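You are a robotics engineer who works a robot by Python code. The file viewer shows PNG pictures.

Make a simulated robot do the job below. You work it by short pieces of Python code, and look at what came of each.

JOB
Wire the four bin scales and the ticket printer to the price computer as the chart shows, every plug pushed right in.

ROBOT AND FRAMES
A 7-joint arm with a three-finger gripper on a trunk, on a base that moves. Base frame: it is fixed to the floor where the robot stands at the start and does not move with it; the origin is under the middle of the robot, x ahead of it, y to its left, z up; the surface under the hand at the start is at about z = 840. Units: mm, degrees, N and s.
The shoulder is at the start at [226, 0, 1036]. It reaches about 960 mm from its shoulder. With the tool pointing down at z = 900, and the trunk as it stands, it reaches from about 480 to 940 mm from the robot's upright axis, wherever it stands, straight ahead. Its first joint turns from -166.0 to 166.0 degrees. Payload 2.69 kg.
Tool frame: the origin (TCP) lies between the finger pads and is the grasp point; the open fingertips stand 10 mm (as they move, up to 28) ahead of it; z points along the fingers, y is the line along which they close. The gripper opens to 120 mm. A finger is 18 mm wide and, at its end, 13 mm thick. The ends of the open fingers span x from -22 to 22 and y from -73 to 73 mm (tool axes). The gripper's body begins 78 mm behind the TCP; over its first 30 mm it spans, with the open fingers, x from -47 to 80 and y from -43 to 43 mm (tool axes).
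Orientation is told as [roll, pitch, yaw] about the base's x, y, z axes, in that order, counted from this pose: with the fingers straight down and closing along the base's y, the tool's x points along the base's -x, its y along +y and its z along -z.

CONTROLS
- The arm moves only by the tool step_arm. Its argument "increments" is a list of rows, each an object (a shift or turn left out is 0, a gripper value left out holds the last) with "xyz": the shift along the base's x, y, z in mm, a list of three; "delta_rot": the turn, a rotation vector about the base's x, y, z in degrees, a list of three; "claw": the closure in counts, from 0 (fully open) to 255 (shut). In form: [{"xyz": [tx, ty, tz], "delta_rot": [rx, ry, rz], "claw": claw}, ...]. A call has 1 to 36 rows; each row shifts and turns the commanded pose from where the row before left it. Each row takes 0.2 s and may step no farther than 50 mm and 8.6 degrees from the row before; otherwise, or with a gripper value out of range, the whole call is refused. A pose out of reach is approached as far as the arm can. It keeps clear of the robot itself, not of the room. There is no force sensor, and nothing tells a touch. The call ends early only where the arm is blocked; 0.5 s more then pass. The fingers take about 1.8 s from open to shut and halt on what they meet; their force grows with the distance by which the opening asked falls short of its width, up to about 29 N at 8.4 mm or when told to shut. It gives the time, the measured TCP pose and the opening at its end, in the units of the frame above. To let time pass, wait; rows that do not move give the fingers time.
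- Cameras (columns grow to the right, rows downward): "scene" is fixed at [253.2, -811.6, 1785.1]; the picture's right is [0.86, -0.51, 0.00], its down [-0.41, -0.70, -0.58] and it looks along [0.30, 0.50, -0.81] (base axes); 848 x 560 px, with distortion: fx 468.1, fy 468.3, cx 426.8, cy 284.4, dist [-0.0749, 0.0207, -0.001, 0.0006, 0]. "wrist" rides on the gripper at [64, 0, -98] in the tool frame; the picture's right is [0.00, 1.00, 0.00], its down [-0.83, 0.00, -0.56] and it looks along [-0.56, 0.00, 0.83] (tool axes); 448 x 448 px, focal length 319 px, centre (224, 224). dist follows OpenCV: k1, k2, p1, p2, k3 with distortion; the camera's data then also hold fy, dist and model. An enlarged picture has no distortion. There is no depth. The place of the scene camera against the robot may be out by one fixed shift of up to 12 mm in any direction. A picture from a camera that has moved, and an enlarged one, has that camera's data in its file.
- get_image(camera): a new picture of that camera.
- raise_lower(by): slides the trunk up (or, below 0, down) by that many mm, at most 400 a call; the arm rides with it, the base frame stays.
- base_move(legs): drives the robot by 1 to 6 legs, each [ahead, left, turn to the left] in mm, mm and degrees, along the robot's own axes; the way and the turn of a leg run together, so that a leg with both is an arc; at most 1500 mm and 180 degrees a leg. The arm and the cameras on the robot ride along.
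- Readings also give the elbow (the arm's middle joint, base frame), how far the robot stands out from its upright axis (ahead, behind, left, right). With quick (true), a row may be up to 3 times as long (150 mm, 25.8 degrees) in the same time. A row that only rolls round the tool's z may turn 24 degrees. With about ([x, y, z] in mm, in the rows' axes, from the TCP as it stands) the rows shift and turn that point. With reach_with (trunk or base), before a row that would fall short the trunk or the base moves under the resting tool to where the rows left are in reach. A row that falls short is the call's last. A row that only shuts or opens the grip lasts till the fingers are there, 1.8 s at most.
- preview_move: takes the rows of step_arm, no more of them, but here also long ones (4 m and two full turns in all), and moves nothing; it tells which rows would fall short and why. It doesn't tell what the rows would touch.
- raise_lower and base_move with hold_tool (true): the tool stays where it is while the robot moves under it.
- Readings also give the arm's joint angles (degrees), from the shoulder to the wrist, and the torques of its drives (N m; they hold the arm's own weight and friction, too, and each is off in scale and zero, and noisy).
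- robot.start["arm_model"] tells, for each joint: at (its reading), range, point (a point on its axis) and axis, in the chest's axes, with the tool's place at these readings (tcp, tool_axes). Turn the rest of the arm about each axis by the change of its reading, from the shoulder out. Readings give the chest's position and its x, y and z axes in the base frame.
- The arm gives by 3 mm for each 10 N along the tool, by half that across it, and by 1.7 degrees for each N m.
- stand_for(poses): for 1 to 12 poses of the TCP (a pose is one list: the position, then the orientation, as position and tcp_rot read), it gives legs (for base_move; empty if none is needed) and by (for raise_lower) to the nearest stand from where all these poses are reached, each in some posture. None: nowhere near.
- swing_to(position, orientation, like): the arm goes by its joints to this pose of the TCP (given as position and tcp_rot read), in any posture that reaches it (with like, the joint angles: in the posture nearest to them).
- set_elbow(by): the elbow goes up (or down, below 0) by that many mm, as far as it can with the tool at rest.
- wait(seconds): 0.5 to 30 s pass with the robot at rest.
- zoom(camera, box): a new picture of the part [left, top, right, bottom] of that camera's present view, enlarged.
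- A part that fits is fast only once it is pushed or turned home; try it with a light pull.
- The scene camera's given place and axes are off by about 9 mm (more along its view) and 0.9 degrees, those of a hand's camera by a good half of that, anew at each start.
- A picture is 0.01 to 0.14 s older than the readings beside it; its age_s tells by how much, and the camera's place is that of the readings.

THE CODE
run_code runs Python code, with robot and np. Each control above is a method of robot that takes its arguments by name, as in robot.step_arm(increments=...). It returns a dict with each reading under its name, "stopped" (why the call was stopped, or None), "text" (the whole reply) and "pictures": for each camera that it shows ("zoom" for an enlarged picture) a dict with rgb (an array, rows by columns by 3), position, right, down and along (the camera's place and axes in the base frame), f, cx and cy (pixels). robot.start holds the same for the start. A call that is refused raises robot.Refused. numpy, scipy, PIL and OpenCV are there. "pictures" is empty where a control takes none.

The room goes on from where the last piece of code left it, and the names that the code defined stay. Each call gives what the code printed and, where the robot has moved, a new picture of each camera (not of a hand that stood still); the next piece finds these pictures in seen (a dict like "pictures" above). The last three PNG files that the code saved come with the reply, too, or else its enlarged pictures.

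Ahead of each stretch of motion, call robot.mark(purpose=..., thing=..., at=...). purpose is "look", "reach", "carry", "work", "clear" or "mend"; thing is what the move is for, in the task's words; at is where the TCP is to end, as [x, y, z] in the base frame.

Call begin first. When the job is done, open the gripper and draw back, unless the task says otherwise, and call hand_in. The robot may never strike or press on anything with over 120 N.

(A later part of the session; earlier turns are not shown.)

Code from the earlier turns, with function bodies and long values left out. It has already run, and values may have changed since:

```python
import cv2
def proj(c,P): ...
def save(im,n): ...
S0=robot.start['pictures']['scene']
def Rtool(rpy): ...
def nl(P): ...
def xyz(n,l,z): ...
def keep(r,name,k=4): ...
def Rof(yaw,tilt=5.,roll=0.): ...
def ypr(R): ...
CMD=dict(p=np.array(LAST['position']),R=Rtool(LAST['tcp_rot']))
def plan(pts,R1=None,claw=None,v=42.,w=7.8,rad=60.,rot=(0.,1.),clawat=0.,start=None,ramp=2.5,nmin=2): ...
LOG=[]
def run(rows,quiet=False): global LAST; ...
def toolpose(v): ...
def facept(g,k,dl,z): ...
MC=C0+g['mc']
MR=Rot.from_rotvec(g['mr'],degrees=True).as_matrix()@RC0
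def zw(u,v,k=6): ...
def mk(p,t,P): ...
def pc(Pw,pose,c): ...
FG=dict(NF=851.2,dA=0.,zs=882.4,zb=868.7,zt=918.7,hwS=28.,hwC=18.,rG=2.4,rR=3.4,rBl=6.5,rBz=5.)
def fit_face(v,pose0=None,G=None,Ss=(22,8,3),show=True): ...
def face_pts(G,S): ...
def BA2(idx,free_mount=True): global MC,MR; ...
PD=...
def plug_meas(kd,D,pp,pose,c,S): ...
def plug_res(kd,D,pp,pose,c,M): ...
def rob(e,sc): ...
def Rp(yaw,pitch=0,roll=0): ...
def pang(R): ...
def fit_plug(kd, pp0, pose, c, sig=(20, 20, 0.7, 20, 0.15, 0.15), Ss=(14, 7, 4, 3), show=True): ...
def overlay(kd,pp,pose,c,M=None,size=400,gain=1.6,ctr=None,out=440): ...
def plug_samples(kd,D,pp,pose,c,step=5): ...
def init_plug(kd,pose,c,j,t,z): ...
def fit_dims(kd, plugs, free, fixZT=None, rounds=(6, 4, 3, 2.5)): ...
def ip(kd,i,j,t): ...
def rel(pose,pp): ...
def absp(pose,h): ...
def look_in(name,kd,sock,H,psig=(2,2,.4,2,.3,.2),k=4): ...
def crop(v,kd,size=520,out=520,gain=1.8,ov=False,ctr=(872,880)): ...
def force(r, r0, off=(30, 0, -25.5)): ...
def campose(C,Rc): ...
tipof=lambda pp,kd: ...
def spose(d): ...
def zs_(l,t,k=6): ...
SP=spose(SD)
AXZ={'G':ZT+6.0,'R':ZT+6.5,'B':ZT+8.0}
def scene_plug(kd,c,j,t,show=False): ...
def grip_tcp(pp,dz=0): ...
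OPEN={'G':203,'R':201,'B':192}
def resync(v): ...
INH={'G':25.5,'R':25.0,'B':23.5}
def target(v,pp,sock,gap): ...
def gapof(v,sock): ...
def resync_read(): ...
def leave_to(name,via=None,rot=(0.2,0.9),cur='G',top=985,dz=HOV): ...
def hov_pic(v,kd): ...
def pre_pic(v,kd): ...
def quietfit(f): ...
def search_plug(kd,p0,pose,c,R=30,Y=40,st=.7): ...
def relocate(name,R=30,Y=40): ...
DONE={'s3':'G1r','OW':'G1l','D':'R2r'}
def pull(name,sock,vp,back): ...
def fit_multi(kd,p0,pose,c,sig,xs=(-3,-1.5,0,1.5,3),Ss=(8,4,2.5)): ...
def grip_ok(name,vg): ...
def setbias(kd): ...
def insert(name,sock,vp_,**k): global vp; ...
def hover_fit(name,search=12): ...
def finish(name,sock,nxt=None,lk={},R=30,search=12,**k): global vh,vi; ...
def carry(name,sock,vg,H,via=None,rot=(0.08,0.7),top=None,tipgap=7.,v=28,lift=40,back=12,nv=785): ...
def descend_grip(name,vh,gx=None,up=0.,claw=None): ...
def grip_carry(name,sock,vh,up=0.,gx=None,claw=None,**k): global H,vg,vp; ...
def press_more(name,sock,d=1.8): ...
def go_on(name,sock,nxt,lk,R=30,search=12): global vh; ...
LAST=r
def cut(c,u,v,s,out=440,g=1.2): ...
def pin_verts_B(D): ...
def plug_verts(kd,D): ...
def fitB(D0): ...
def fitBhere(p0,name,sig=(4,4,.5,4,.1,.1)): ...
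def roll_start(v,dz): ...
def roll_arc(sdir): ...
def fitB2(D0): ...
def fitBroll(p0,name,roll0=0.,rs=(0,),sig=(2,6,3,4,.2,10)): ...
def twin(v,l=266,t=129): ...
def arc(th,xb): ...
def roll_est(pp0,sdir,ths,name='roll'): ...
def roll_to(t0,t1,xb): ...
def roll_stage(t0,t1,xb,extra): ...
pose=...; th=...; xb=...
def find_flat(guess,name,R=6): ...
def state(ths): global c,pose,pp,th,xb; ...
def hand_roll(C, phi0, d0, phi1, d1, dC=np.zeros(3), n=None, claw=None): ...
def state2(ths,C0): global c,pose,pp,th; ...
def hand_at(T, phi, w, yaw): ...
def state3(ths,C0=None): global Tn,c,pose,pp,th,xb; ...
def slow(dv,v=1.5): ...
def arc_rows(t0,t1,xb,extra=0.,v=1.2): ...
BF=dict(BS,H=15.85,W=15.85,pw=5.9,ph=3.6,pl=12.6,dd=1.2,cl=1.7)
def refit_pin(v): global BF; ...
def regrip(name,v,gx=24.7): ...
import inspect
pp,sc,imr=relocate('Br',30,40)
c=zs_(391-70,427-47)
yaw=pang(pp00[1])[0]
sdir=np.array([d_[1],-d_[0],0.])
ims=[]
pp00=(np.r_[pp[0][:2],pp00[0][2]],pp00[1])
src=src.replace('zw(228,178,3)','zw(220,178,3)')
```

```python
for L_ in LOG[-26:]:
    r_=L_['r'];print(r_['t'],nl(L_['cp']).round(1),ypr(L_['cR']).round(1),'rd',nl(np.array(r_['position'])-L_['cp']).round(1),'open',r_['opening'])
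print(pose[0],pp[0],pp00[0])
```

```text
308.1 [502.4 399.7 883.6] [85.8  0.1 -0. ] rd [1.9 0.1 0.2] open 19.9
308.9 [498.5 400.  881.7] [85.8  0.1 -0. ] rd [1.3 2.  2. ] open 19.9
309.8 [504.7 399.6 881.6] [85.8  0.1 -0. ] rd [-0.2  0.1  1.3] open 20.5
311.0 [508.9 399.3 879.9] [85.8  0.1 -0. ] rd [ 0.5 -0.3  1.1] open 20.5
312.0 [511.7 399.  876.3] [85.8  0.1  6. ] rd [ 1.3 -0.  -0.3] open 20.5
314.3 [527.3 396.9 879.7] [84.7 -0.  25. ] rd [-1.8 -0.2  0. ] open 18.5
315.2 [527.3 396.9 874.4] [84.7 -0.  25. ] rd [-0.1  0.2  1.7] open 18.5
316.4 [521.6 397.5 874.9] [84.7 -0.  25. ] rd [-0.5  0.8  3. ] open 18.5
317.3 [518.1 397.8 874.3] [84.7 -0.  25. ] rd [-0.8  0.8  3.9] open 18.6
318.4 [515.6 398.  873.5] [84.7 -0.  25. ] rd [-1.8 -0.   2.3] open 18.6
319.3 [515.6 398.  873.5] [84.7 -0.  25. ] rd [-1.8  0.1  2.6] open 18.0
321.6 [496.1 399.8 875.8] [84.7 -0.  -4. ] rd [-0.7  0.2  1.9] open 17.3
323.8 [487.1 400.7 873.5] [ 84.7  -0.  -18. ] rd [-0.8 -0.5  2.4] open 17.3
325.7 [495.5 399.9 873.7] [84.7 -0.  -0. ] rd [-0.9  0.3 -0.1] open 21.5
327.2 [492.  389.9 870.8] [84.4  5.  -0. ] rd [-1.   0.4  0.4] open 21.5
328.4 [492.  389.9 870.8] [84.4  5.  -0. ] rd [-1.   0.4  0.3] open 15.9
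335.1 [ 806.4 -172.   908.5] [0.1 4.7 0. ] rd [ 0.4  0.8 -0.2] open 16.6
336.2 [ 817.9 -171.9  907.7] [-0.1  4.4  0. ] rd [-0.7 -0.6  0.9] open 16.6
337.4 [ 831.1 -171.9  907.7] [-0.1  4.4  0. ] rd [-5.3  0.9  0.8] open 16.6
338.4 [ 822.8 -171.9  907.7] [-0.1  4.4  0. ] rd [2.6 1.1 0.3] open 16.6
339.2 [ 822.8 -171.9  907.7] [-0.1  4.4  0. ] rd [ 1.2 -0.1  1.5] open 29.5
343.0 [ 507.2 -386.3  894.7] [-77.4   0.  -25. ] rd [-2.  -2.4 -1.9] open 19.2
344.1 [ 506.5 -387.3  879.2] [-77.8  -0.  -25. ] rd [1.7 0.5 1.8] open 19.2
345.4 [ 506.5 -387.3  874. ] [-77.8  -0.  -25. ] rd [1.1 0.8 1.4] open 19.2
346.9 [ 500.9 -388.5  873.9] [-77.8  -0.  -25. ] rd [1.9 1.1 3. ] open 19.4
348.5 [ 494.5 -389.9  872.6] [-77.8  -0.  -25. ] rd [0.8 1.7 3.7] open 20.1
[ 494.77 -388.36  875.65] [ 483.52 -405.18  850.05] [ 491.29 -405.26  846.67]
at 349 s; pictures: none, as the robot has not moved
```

```python
r=run([dict(xyz=[float(x) for x in xyz(*(sdir*.8+[0,0,-.2]))]),dict(claw=225),dict(xyz=[0,0,0])])
state3((33,43,55))
save(np.hstack([cv2.resize(ims[-1],(520,520)),cv2.resize(c['rgb'],(520,520))]),'c.png')
e=pp[0]-14*pp[1][:,0]-pose[0];print('plug centre in tool',e@pose[1])
```

```text
t 349.4 stop None | cmd [ 493.68 -390.07  872.41] [-77.8  -0.  -25. ] | read-cmd [0.33 1.72 4.69] [-0.1  0.4 -0.5] | open 17.6
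   q [-22.0, 87.2, 79.3, 129.3, -116.5, -86.8, -30.7] tq [-2.1, 13.04, -7.46, -1.37, 0.73, -0.5, -0.2] chest z 1034.0
roll 53 fit 84 116 edge on face at -1.1, normal 7.8, along -0.9 moved 9.4 open 17.6 hand [-77.76   0.28 -25.5 ] F [ 3.42  0.87 -7.82]
plug centre in tool [-0.96 -1.31 30.83]
at 349 s; pictures: scene, wrist, c.png
```

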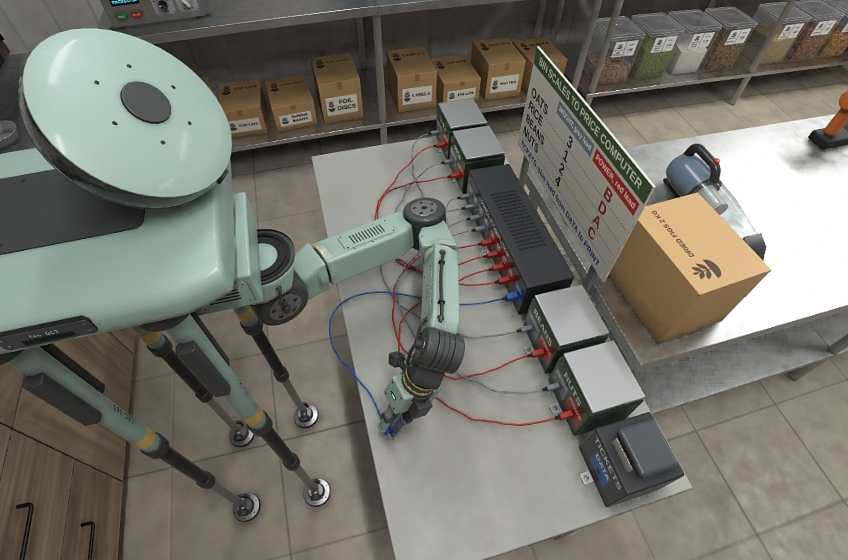

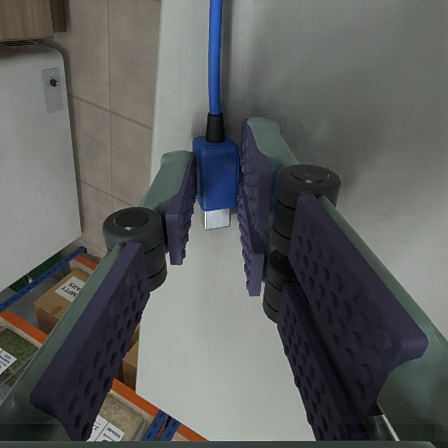

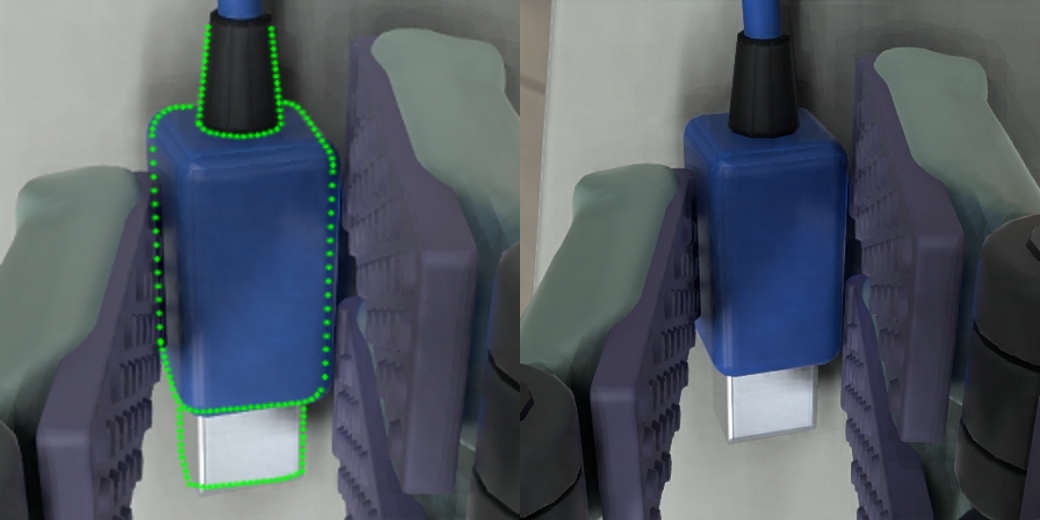

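```python
C_=pp[0].copy()
r=run(hand_roll(C_,-25,-2.,15,-2.,dC=sdir*6.5+np.array([0,0,-.5]),n=14)+[dict(xyz=[0,0,0])])
state3((70,80,90),C0=C_+sdir*6)
save(np.hstack([cv2.resize(ims[-1],(520,520)),cv2.resize(c['rgb'],(520,520))]),'c.png')
e=pp[0]-14*pp[1][:,0]-pose[0];print('plug centre in tool',e@pose[1],pp[0])
```

```text
t 352.6 stop None | cmd [ 467.22 -395.79  873.71] [-77.8  -0.   15. ] | read-cmd [1.87 0.38 1.29] [-0.1  0.2  0.1] | open 17.3
   q [-1.0, 109.1, 82.7, 141.0, -100.4, -92.9, -62.0] tq [-0.13, 11.95, -8.06, -3.06, 0.27, -0.28, -0.2] chest z 1035.3
roll 94 fit 111 152 edge on face at 1.8, normal 7.7, along 0.1 moved 13.7 open 17.3 hand [-77.83   0.19  15.12] F [ 4.6  -1.44 -2.99]
plug centre in tool [ 0.03 -0.77 27.9 ] [ 477.71 -407.33  847.5 ]
at 353 s; pictures: scene, wrist, c.png
```

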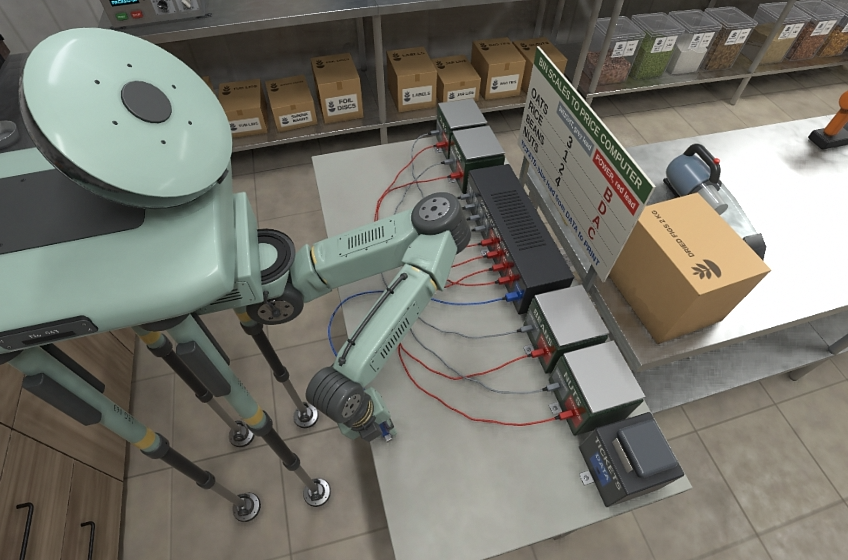

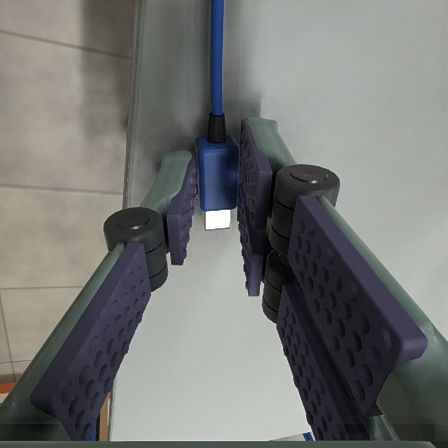

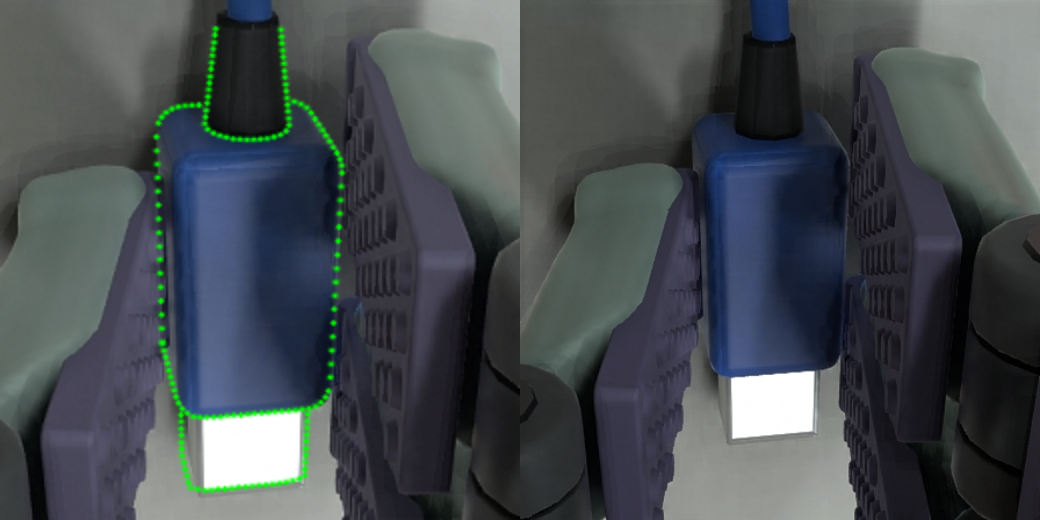

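```python
mk('reach','second plug of the blue lead',xyz(*(pp[0]-24.7*pp[1][:,0]+[0,0,24.3])))
r=run([dict(claw=207)])
PD['B']=BF
vs=keep(LAST,'flatBr');vs['pose']=toolpose(vs)
vs['pp']=fit_multi('B',(np.r_[pp[0][:2],846.6],Rp(yaw)),vs['pose'],vs['cam'],sig=(3,3,1.5,3,.1,.1))
print(vs['pp'][0],pang(vs['pp'][1]),vs['pose'][0])
a=overlay('B',vs['pp'],vs['pose'],vs['cam'],size=500,out=500,gain=1.2);save(a,'c.png')
e=vs['pp'][0]-14*vs['pp'][1][:,0]-vs['pose'][0];print('plug centre in tool',e@vs['pose'][1])
```

```text
t 353.2 stop None | cmd [ 467.22 -395.79  873.71] [-77.8  -0.   15. ] | read-cmd [1.68 0.33 1.39] [-0.1  0.2  0.1] | open 23.0
   q [-1.0, 109.1, 82.7, 141.0, -100.4, -92.9, -62.0] tq [-1.09, 12.52, -8.36, -2.76, 0.18, -0.3, -0.12] chest z 1035.4
  plug fit n 45 / 51
[ 478.09 -408.36  847.44] [-77.33  -0.    -0.  ] [ 468.26 -395.    875.06]
plug centre in tool [-1.04 -0.78 28.4 ]
at 353 s; pictures: scene, wrist, c.png
```

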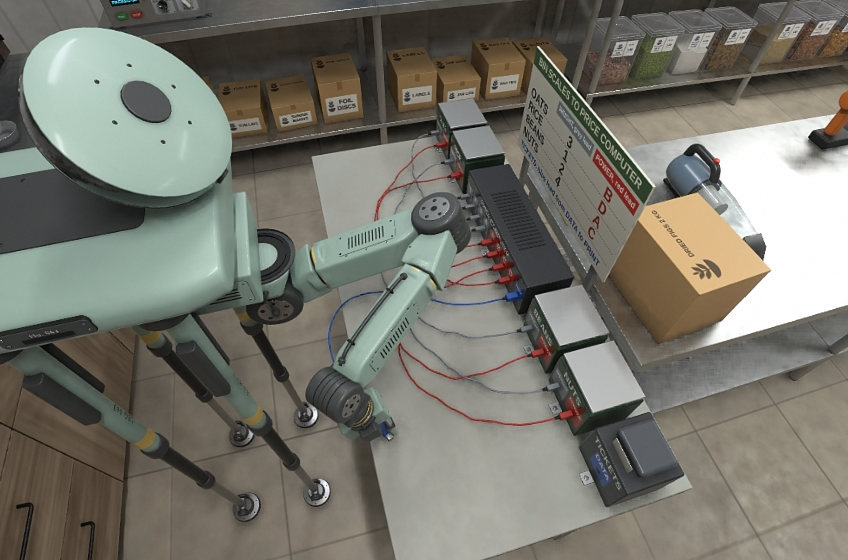

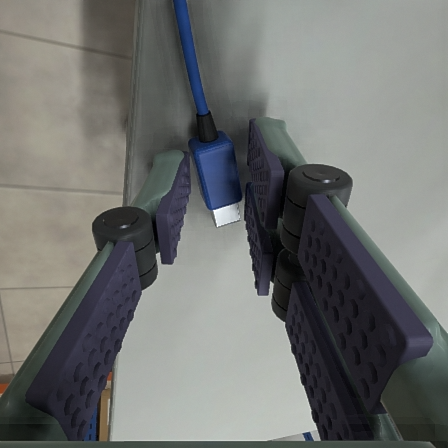

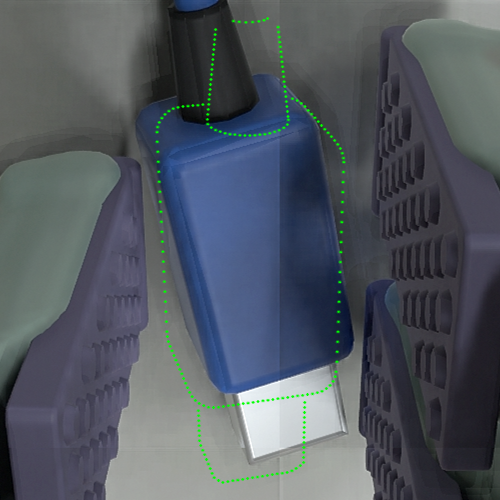

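```python
c=zw(218,180,3);pose=toolpose(dict(p=np.array(LAST['position']),R=Rtool(LAST['tcp_rot']),cam=c))
best=None
for dy in (8,14,20):
    for bk in (0,2.5):
        c0=vs['pp'][0]-14*vs['pp'][1][:,0];R_=Rp(yaw+dy);p0=(c0+(14-bk)*R_[:,0],R_)
        q,M=fit_plug('B',p0,pose,c,sig=(3,3,1.,5,.1,.1),Ss=(14,8,4,2.5),show=False);e=plug_res('B',PD['B'],q,pose,c,M);sc=(np.minimum(M[3],10)*(abs(e)<1.2)).sum()
        if best is None or sc>best[0]: best=(sc,q,(abs(e)<1.2).sum(),len(e))
q=best[1];print(best[2:],q[0],pang(q[1]),pose[0])
a=overlay('B',q,pose,c,size=440,out=560,ctr=(224,224),gain=1.2)
z=zs_(300,280,4)
save(np.hstack([a,z['rgb'][:560]]),'c.png')
```

```text
(np.int64(151), 157) [ 480.2  -405.89  846.73] [-66.6    0.    -0.01] [ 468.26 -395.    875.06]
at 353 s; pictures: c.png
```

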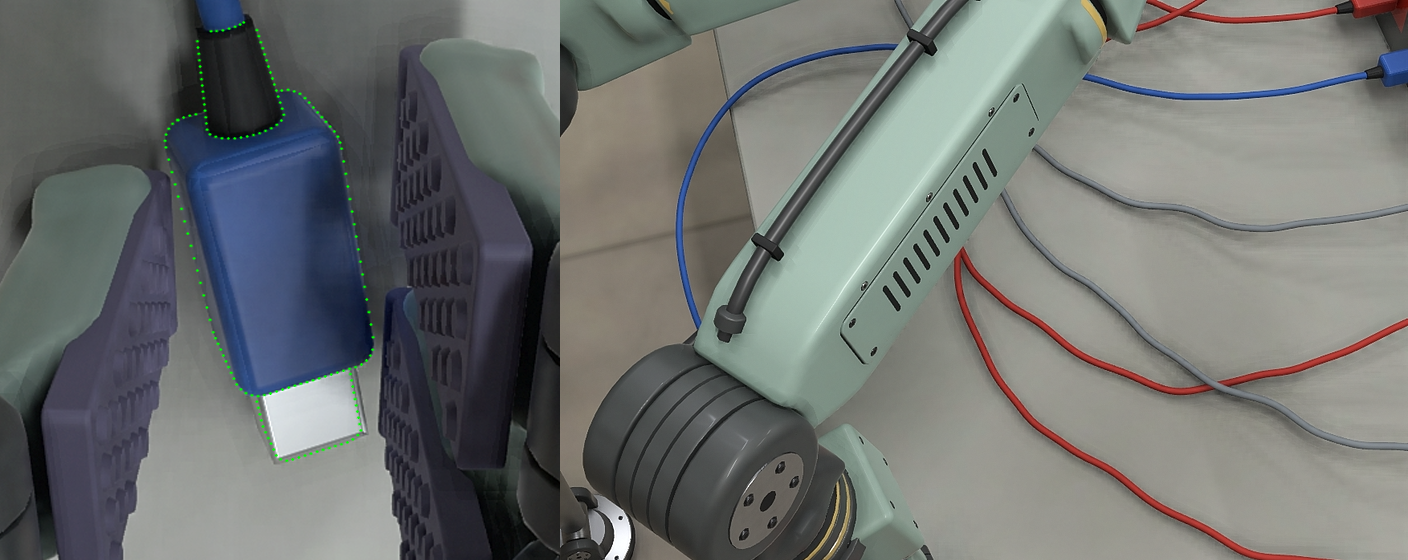

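```python
def fit_yaw(p0,pose,c,dys=(-6,0,6,12),bks=(-2,0,2.5),sz=1.):
    best=None;y0=pang(p0[1])[0];c0=p0[0]-14*p0[1][:,0]
    for dy in dys:
        for bk in bks:
            R_=Rp(y0+dy);q,M=fit_plug('B',(c0+(14-bk)*R_[:,0],R_),pose,c,sig=(3,3,sz,5,.1,.1),Ss=(14,8,4,2.5),show=False);e=plug_res('B',PD['B'],q,pose,c,M);sc=(np.minimum(M[3],10)*(abs(e)<1.2)).sum()
            if best is None or sc>best[0]: best=(sc,q,(abs(e)<1.2).sum(),len(e))
    print('fit',best[2:]);return best[1]
vs['pp']=q;resync(vs);yaw=pang(q[1])[0];d=Rp(yaw)[:,0];P=q[0]-24.7*d;P[2]=q[0][2]+INH['B']
mk('reach','second plug of the blue lead',xyz(*P))
rows=plan([xyz(*P)],Rof(yaw),v=4,w=2.8)+[dict(xyz=[0,0,0])]
assert robot.preview_move(increments=rows)['text'].startswith('every row')
r=run(rows)
c=zw(218,192,3);pose=toolpose(dict(p=np.array(r['position']),R=Rtool(r['tcp_rot']),cam=c))
q=fit_yaw((pose[0]+24.7*d-np.array([0,0,INH['B']]),Rp(yaw)),pose,c,sz=.7);e=q[0]-pose[0]
print('ahead %.2f side %.2f below %.2f'%(e@d,np.cross(d,e)[2],-e[2]),pang(q[1]),pose[0])
save(overlay('B',q,pose,c,size=440,out=560,ctr=(224,224),gain=1.2),'c.png')
```

```text
t 355.7 stop None | cmd [ 470.39 -383.22  871.03] [-66.6   5.    0. ] | read-cmd [ 1.33 -0.12 -1.53] [-0.   0.1 -0.3] | open 23.0
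   q [-14.7, 100.4, 78.5, 143.9, -100.8, -85.9, -63.5] tq [-1.06, 11.09, -9.14, -3.08, 0.0, 0.18, -0.18] chest z 1035.4
fit (np.int64(133), 157)
ahead 23.18 side -0.11 below 23.46 [-63.48   0.01  -0.02] [ 470.32 -382.59  869.82]
at 356 s; pictures: scene, wrist, c.png
```

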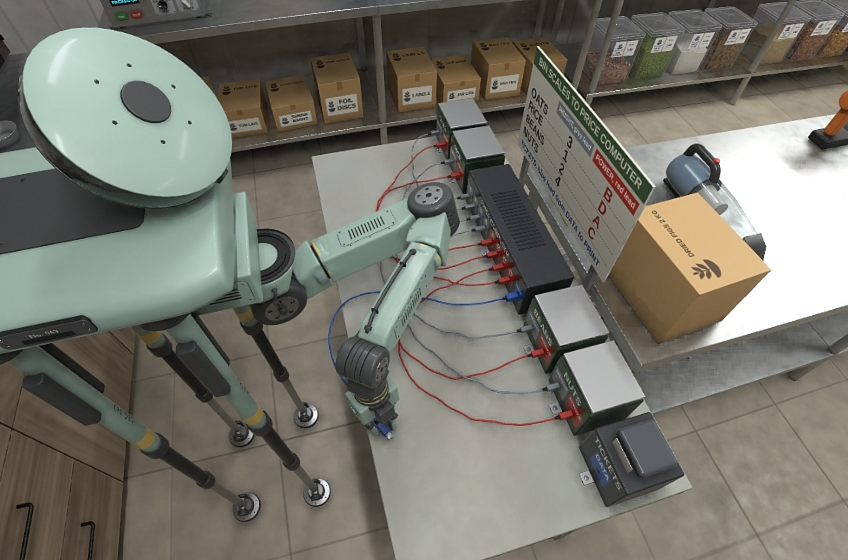

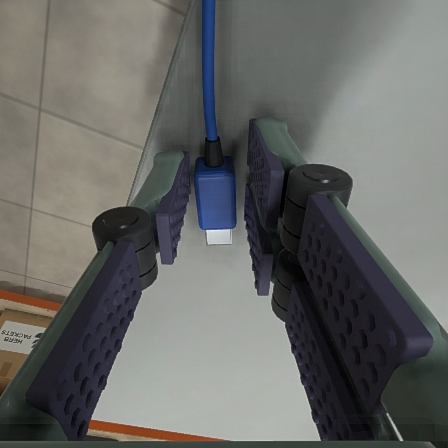

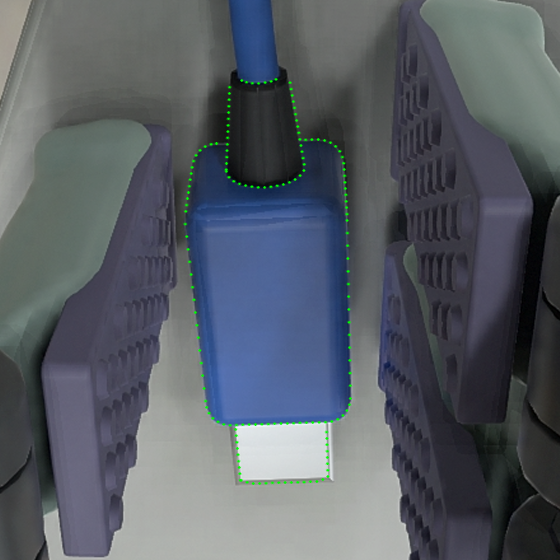

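```python
err=(e@d-24.7)*d+np.array([0,0,INH['B']+e[2]])
r=run([dict(xyz=[float(x) for x in xyz(*err)]),dict(xyz=[0,0,0]),dict(claw=255)]);vg=keep(r,'gripBr');vg['pose']=toolpose(vg);vg['up']=0
vg['pp']=fit_multi('B',(vg['pose'][0]+24.7*d-np.array([0,0,INH['B']]),Rp(yaw)),vg['pose'],vg['cam'],sig=(3,3,.7,3,.1,.1));e=vg['pp'][0]-vg['pose'][0]
print('  nose ahead %.2f, side %.2f, below %.2f (by reading %.2f)'%(e@d,np.cross(d,e)[2],-e[2],vg['pose'][0][2]-AXZ['B']),pang(vg['pp'][1]));H=rel(vg['pose'],vg['pp'])
print(grip_ok('Br',vg))
print(facept(FG,'DATA',0,FG['zs']),facept(FG,'NP',0,FG['zs']))
save(overlay('B',vg['pp'],vg['pose'],vg['cam'],size=500,out=500,gain=1.2),'c.png')
```

```text
t 356.9 stop None | cmd [ 469.79 -381.82  871.87] [-66.6   5.    0. ] | read-cmd [-0.97  0.09 -0.47] [-0.1  0.3  0. ] | open 16.3
   q [-14.8, 100.5, 78.1, 144.1, -101.1, -86.0, -63.6] tq [-0.93, 11.89, -8.37, -2.63, 0.15, 0.18, -0.17] chest z 1035.4
  plug fit n 166 / 172
  nose ahead 24.57, side -0.13, below 24.53 (by reading 26.22) [-66.91   0.03  -0.04]
True
[ 850.6  -593.95  882.99] [ 850.48 -474.95  882.99]
at 357 s; pictures: scene, wrist, c.png
```

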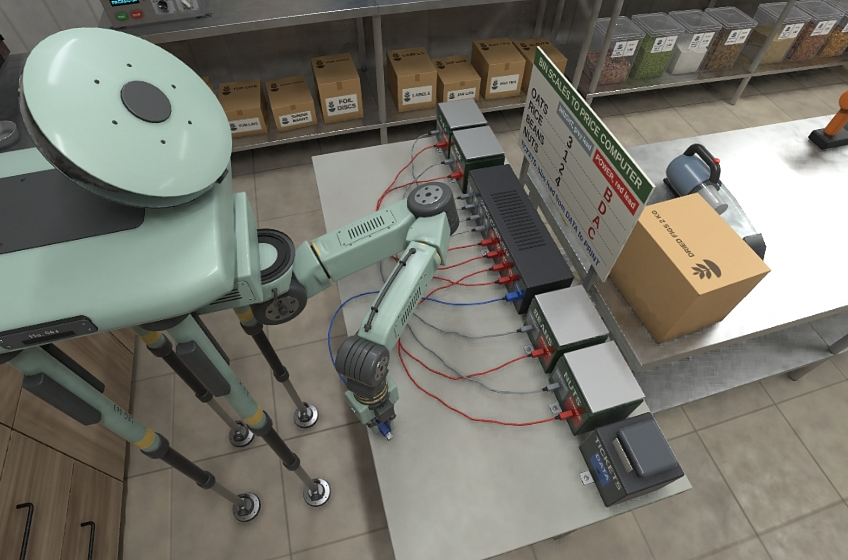

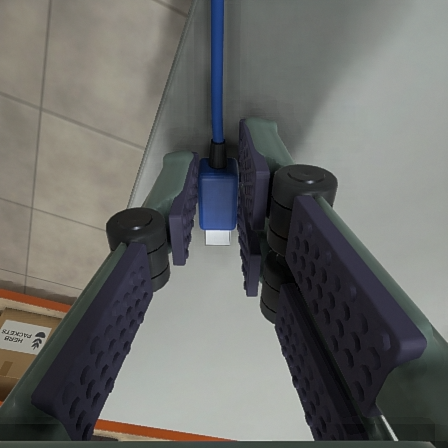

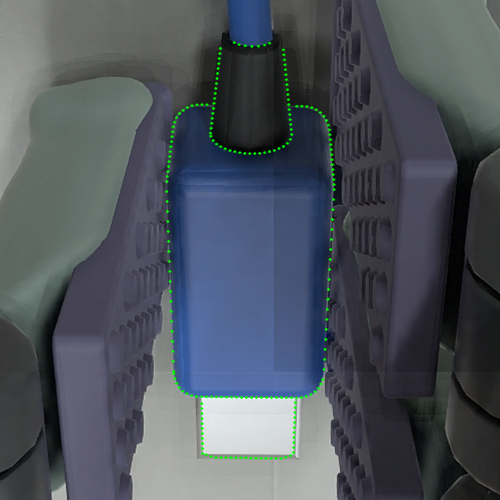

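```python
from scipy.optimize import least_squares
c2=zs_(530,430)
def solve(uv,fix):
    k,val=fix
    def f(x):
        P=np.insert(x,k,val);return pc(P,SP,c2)[0]-np.array(uv)
    x0=np.delete(np.array([850,-594,900.]),k);return np.insert(least_squares(f,x0).x,k,val)
print('face bottom R',solve((452,452),(0,850.6)),'top R',solve((573,380),(0,850.6)),'bottom L',solve((288,100),(0,850.6)))
print('socket',solve((401,238),(0,850.6)))
for nm,a_,b_ in (('tongue low',(480,75),(578,255)),('tongue up',(506,52),(600,238)),('lid top front',(518,18),(665,258))):
    def f(x): return np.r_[pc(np.array([x[0],-594+x[2],x[1]]),SP,c2)[0]-a_,pc(np.array([x[0],-594-x[2],x[1]]),SP,c2)[0]-b_]
    s=least_squares(f,[870,950,30]);print(nm,s.x,s.fun)
save(c2['rgb'],'c.png')
```

```text
face bottom R [ 850.6  -655.12  844.49] top R [ 850.6  -654.81  954.75] bottom L [ 850.6  -534.12  843.32]
socket [ 850.6  -593.82  882.75]
tongue low [870.31 953.55  29.08] [ 2.67 -1.36 -2.57  1.3 ]
tongue up [869.62 976.05  28.96] [-0.75  0.38  0.72 -0.37]
lid top front [884.89 971.19  39.25] [ 8.49 -4.46 -8.04  4.22]
at 357 s; pictures: c.png
```

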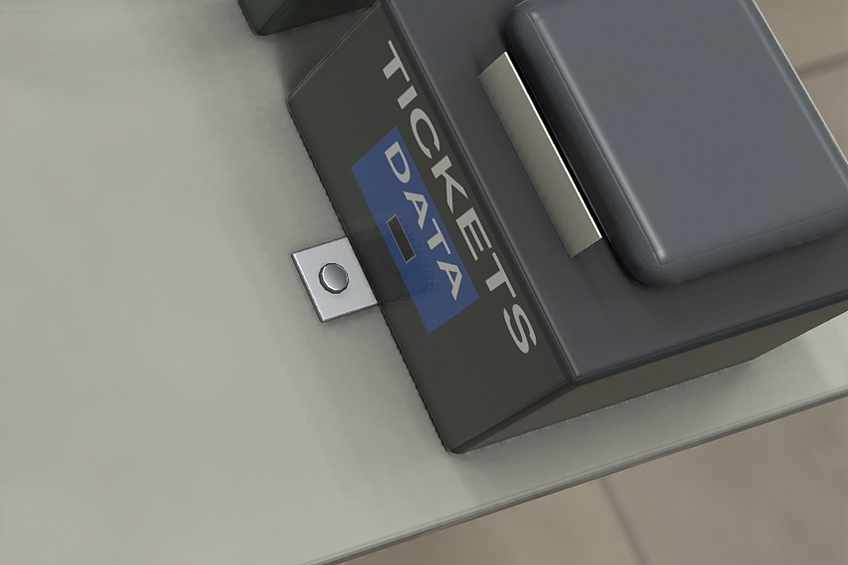

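```python
vp=carry('Br','DATA',vg,H,via=[(540,-490,930),(735,-590,925)],rot=(.08,.75),v=24,lift=35)
if vp is not None:
    print(vp['pose'][0],pang(vp['pp'][1]));save(crop(vp,'B',out=500),'c.png')
```

```text
t 361.8 stop None | cmd [ 806.81 -593.97  909.23] [ 0.37  5.2  -0.03] | read-cmd [ 1.61  0.28 -1.23] [-0.37 -0.1   0.03] | open 16.3
   q [18.1, 102.3, 94.2, 53.7, -97.7, -92.4, -71.4] tq [-1.15, 24.85, -9.19, -1.98, 0.19, 0.23, -0.18] chest z 1035.6
face: n 44 / 50 rms 0.30 pose [ 806.71 -593.2   908.42] [-0.14  4.93 -0.16] vs reading [-1.03  0.59  0.15] [-0.24 -0.07 -0.14]
plug: n 192 / 201 rms 0.72 d [ 0.25 -0.07 -0.18 -0.02  0.45 -0.02] -> [ 831.4  -593.54  883.58] [-0.55  0.18 -0.15]
  nose-socket [-19.2    0.42   0.59] tip-socket [-6.97  0.3   0.63]
[ 806.71 -593.2   908.42] [-0.55  0.18 -0.15]
at 362 s; pictures: scene, wrist, c.png
```

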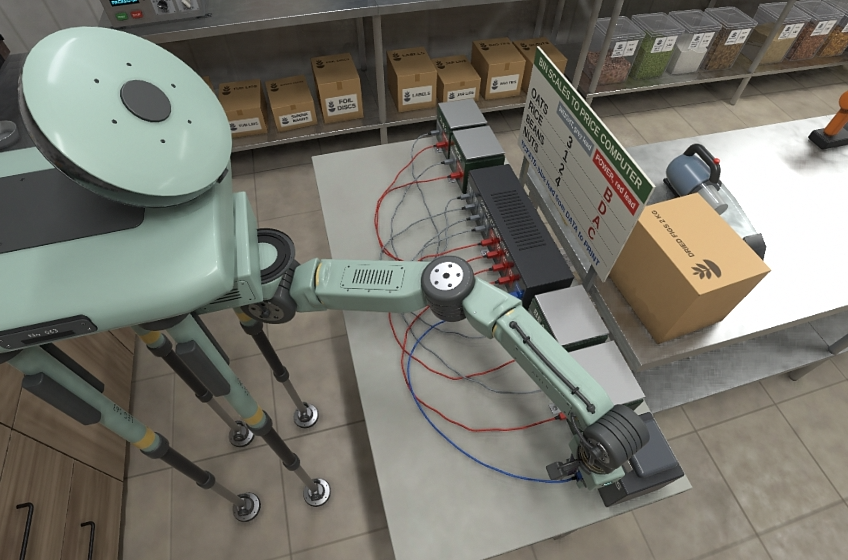

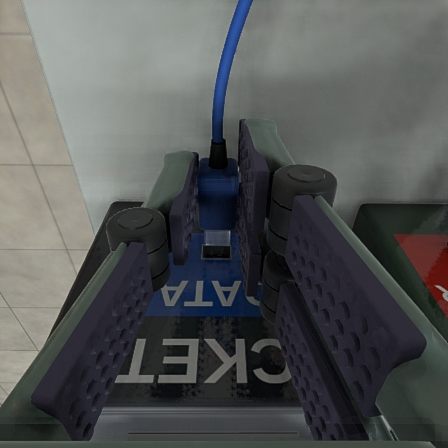

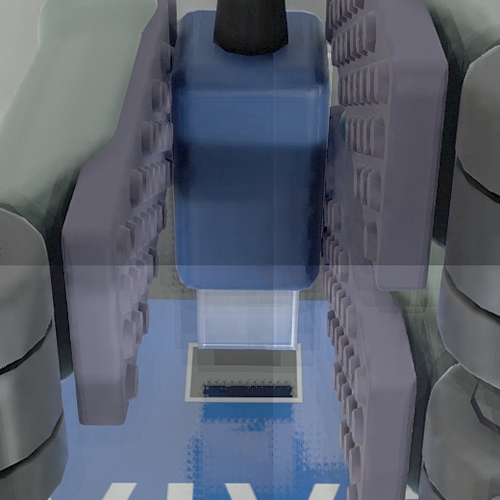

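```python
finish('Br','DATA',press=5.5)
```

```text
FEW face: n 29 / 29 rms 0.10 pose [ 816.28 -594.43  908.99] [0.6  4.85 0.07] vs reading [-0.38  0.58 -0.17] [-0.03  0.02  0.03]
  nose-socket [-9.54 -0.37  0.95] tip-socket [ 2.69 -0.35  1.01]
ENTER depth 3.4 F [ 4.22 -1.19 -1.21]
FEW face: n 17 / 17 rms 0.05 pose [ 825.75 -594.39  909.21] [0.6  4.18 0.26] vs reading [-0.08 -0.27 -0.27] [-0.    0.06 -0.05]
  nose-socket [-0.38 -0.21  1.05] tip-socket [11.85 -0.18  1.  ]
HOME gap -0.36 F [14.47 -4.29 -0.23]
FEW face: n 17 / 17 rms 0.22 pose [ 825.14 -594.18  908.73] [ 0.44  5.24 -0.15] vs reading [ 0.1  -0.11 -0.09] [ 0.   -0.    0.01]
  nose-socket [-0.51 -0.31  1.02] tip-socket [11.72 -0.34  1.21]
PULL gap -0.21 F [-2.28  2.97  0.07]
at 365 s; pictures: scene, wrist, c.png
```

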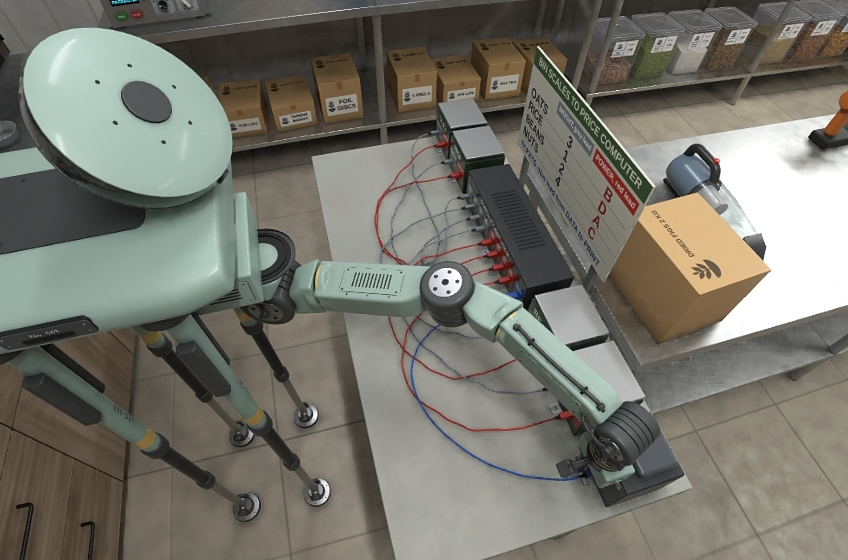

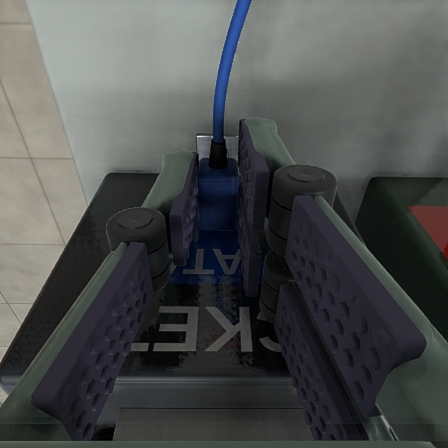

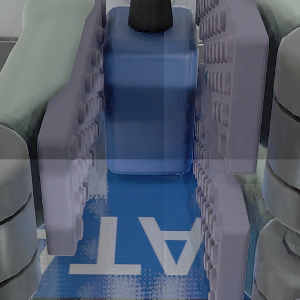

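```python
Pend=np.array([580.,-590,1050])
mk('clear','seated plug in DATA',xyz(*Pend))
run([dict(claw=OPEN['B'])],quiet=True);resync_read();p=nl(CMD['p'])
rows=plan([xyz(p[0]-8,p[1],p[2]+55),xyz(p[0]-70,p[1],1010),xyz(*Pend)],Rof(0,0),rot=(.3,1),rad=45,claw=0,clawat=.3)
pv=robot.preview_move(increments=rows)['text'];print(pv)
if pv.startswith('every row'):
    r=run(rows+[dict(claw=0)])
save(zs_(470,330,4)['rgb'],'c.png')
```

```text
every row is in reach
t 368.1 stop None | cmd [ 580. -590. 1050.] [-0. -0.  0.] | read-cmd [-1.21  0.27  0.7 ] [0.1 0.5 0.2] | open 120.2
   q [15.7, 116.6, 81.7, 81.5, -115.2, -101.4, -101.6] tq [-0.99, 17.61, -9.55, -4.08, -0.09, 0.01, -0.13] chest z 1035.8
at 368 s; pictures: scene, wrist, c.png
```

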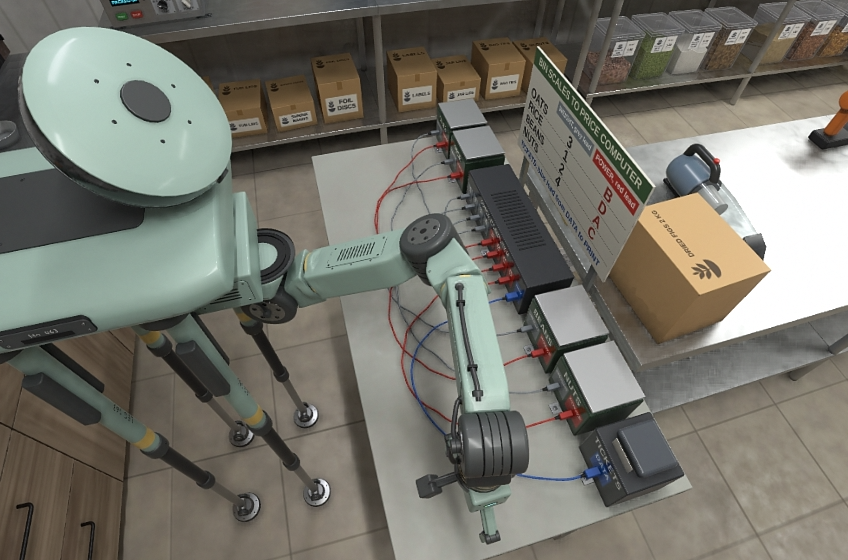

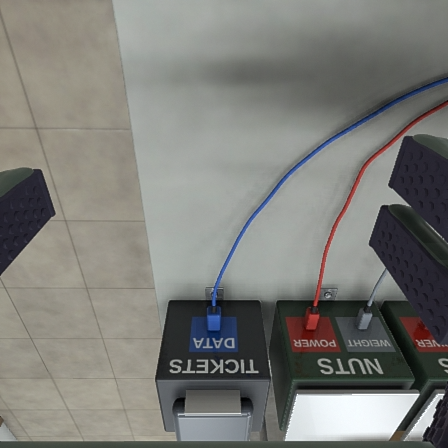

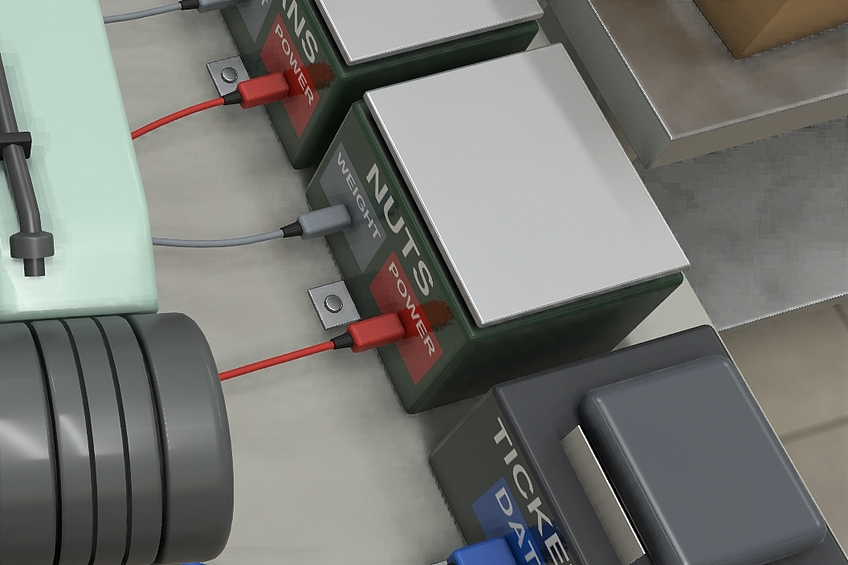

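```python
PD['B']=BF
tiles=[]
order=['OW','OP','RW','RP','s1','s2','s3','s4','A','B','C','D','PRINT','BW','BP','NW','NP','DATA']
for s in order:
    kd=DONE[s][0];S=facept(FG,s,0,FG['zs']);p0=(S.copy(),Rp(0))
    X=((S-np.array([14,0,0])-SP[0])@SP[1]-MC)@MR.T;u=proj(dict(S0,position=np.zeros(3),right=[1,0,0],down=[0,1,0],along=[0,0,1]),X)[0]
    c=zs_(min(max(u[0]-70,0),706),min(max(u[1]-47,0),465))
    try:
        q,M=fit_plug(kd,p0,SP,c,sig=(3,.5,.05,1,.1,.1),Ss=(6,3,2.5),show=False);e=plug_res(kd,PD[kd],q,SP,c,M)
        print(s,DONE[s],'nose-face %.2f'%(q[0]-S)[0],'inl',(abs(e)<1.2).sum(),'/',len(e))
    except Exception as ex: print(s,'ERR',ex)
    t=overlay(kd,p0,SP,c,size=200,gain=1.15,out=260).copy();cv2.putText(t,s,(5,22),cv2.FONT_HERSHEY_SIMPLEX,.7,(255,255,0),2);tiles.append(t)
save(np.vstack([np.hstack(tiles[i:i+6]) for i in (0,6,12)]),'c.png')
save(zs_(415,185,5)['rgb'],'d.png')
save(zs_(495,40,2.4)['rgb'],'e.png')
```

```text
OW G1l nose-face -0.24 inl 24 / 27
OP R1l nose-face 0.08 inl 21 / 23
RW G2l nose-face -0.24 inl 27 / 27
RP R2l nose-face -0.00 inl 27 / 28
s1 G2r nose-face -0.05 inl 25 / 27
s2 G3l nose-face -0.02 inl 23 / 26
s3 G1r nose-face -0.19 inl 25 / 27
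s4 G4l nose-face -0.00 inl 24 / 28
A R3l nose-face 0.05 inl 30 / 31
B R1r nose-face 0.16 inl 30 / 30
C R4l nose-face -0.32 inl 29 / 29
D R2r nose-face -0.10 inl 30 / 30
PRINT Bl nose-face -0.00 inl 38 / 40
BW G3r nose-face -0.15 inl 30 / 32
BP R3r nose-face -0.39 inl 43 / 43
NW G4r nose-face -0.32 inl 46 / 50
NP R4r nose-face -0.08 inl 50 / 50
DATA Br nose-face -0.10 inl 61 / 62
Traceback (most recent call last):
  File "code128", line 15, in <module>
    save(zs_(495,40,2.4)['rgb'],'e.png')
         ~~~^^^^^^^^^^^^
  File "code34", line 17, in zs_
    def zs_(l,t,k=6): return robot.zoom(camera='scene',box=[l,t,l+848/k,t+565/k])['pictures']['zoom']
                             ~~~~~~~~~~^^^^^^^^^^^^^^^^^^^^^^^^^^^^^^^^^^^^^^^^^^
Refused: 848.3333333333334 is not a number from 0 to 848
at 368 s; pictures: c.png, d.png
```

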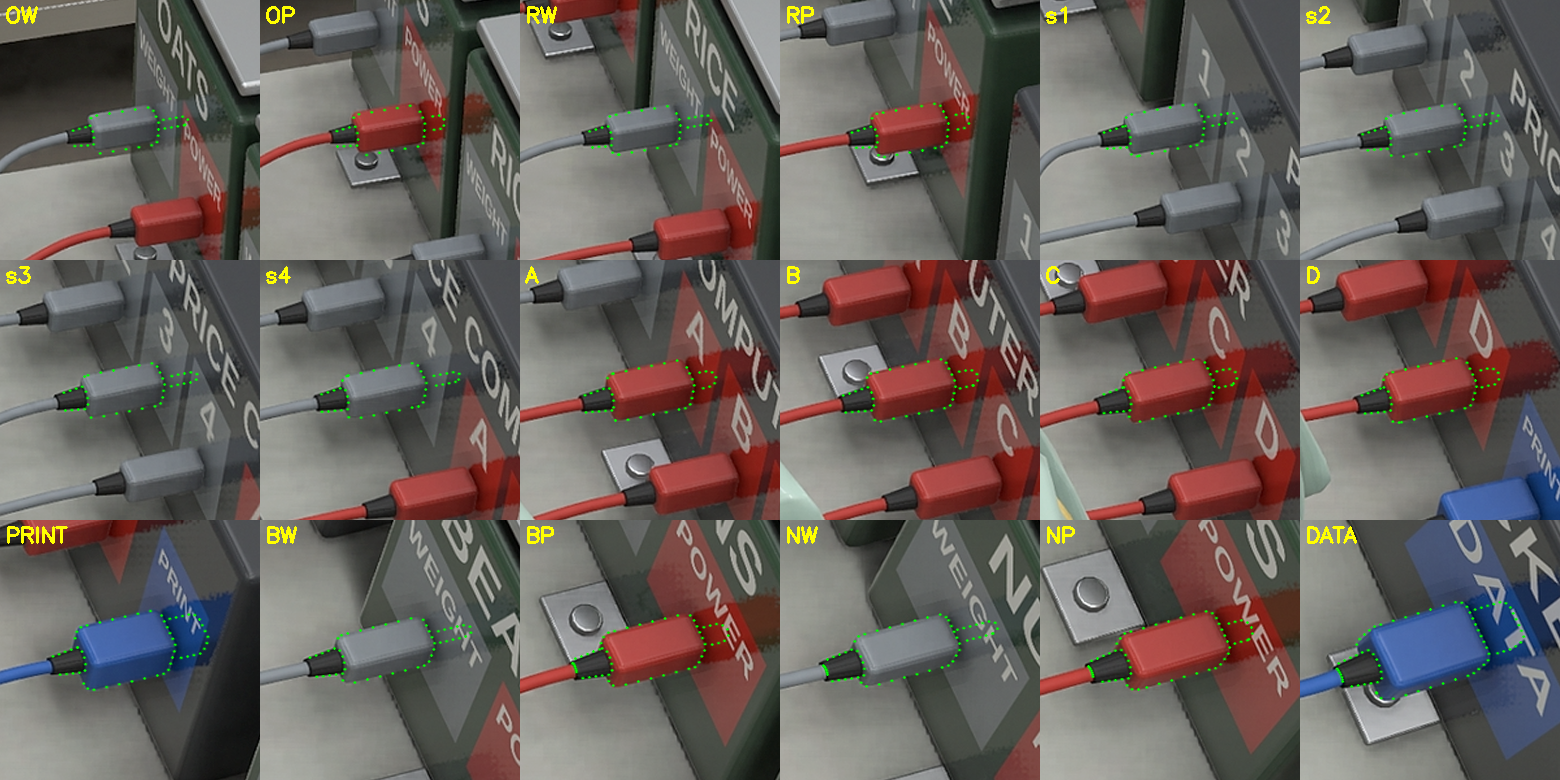

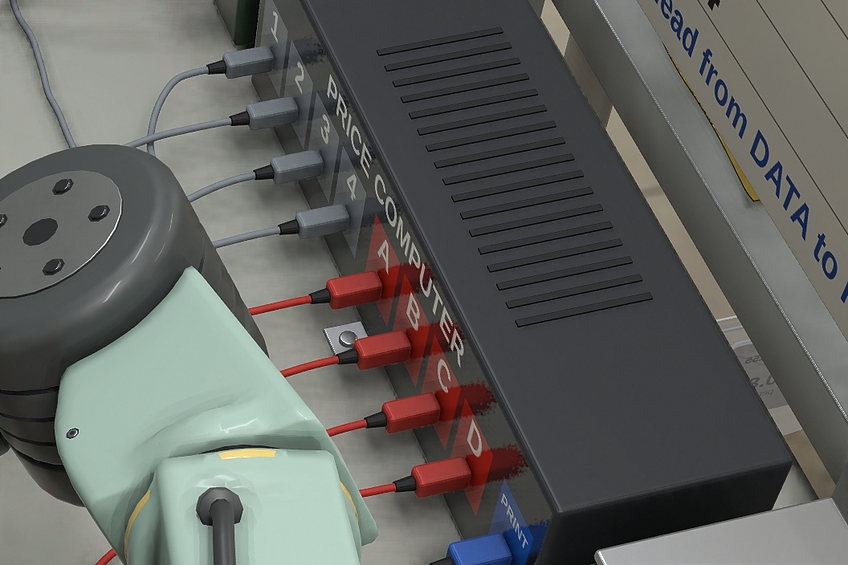

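```python
l0,t0,k=440,35,2.2
z=zs_(l0,t0,k)['rgb']
src_=np.float32([[(537-l0)*k,(46-t0)*k],[(655-l0)*k,(186-t0)*k],[(602-l0)*k,(283-t0)*k],[(518-l0)*k,(138-t0)*k]])
Mh=cv2.getPerspectiveTransform(src_,np.float32([[20,20],[820,20],[820,520],[20,520]]))
save(np.hstack([z[:560],cv2.warpPerspective(z,Mh,(840,560),flags=cv2.INTER_CUBIC)]),'c.png')
print(DONE)
```

```text
{'s3': 'G1r', 'OW': 'G1l', 'D': 'R2r', 'RP': 'R2l', 'RW': 'G2l', 's1': 'G2r', 'B': 'R1r', 'OP': 'R1l', 's2': 'G3l', 'BW': 'G3r', 'BP': 'R3r', 'A': 'R3l', 's4': 'G4l', 'NW': 'G4r', 'C': 'R4l', 'NP': 'R4r', 'PRINT': 'Bl', 'DATA': 'Br'}
at 368 s; pictures: c.png
```

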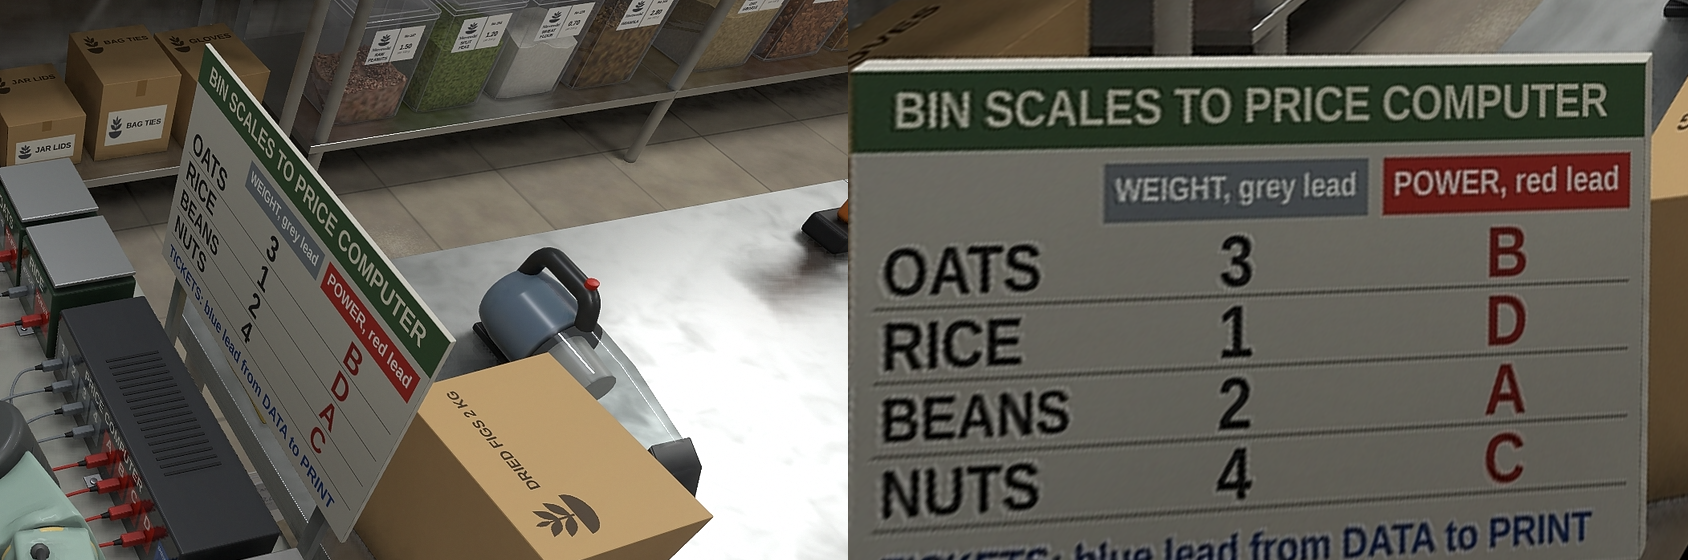

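Request:
hand_in()

```text
Handed in.
```

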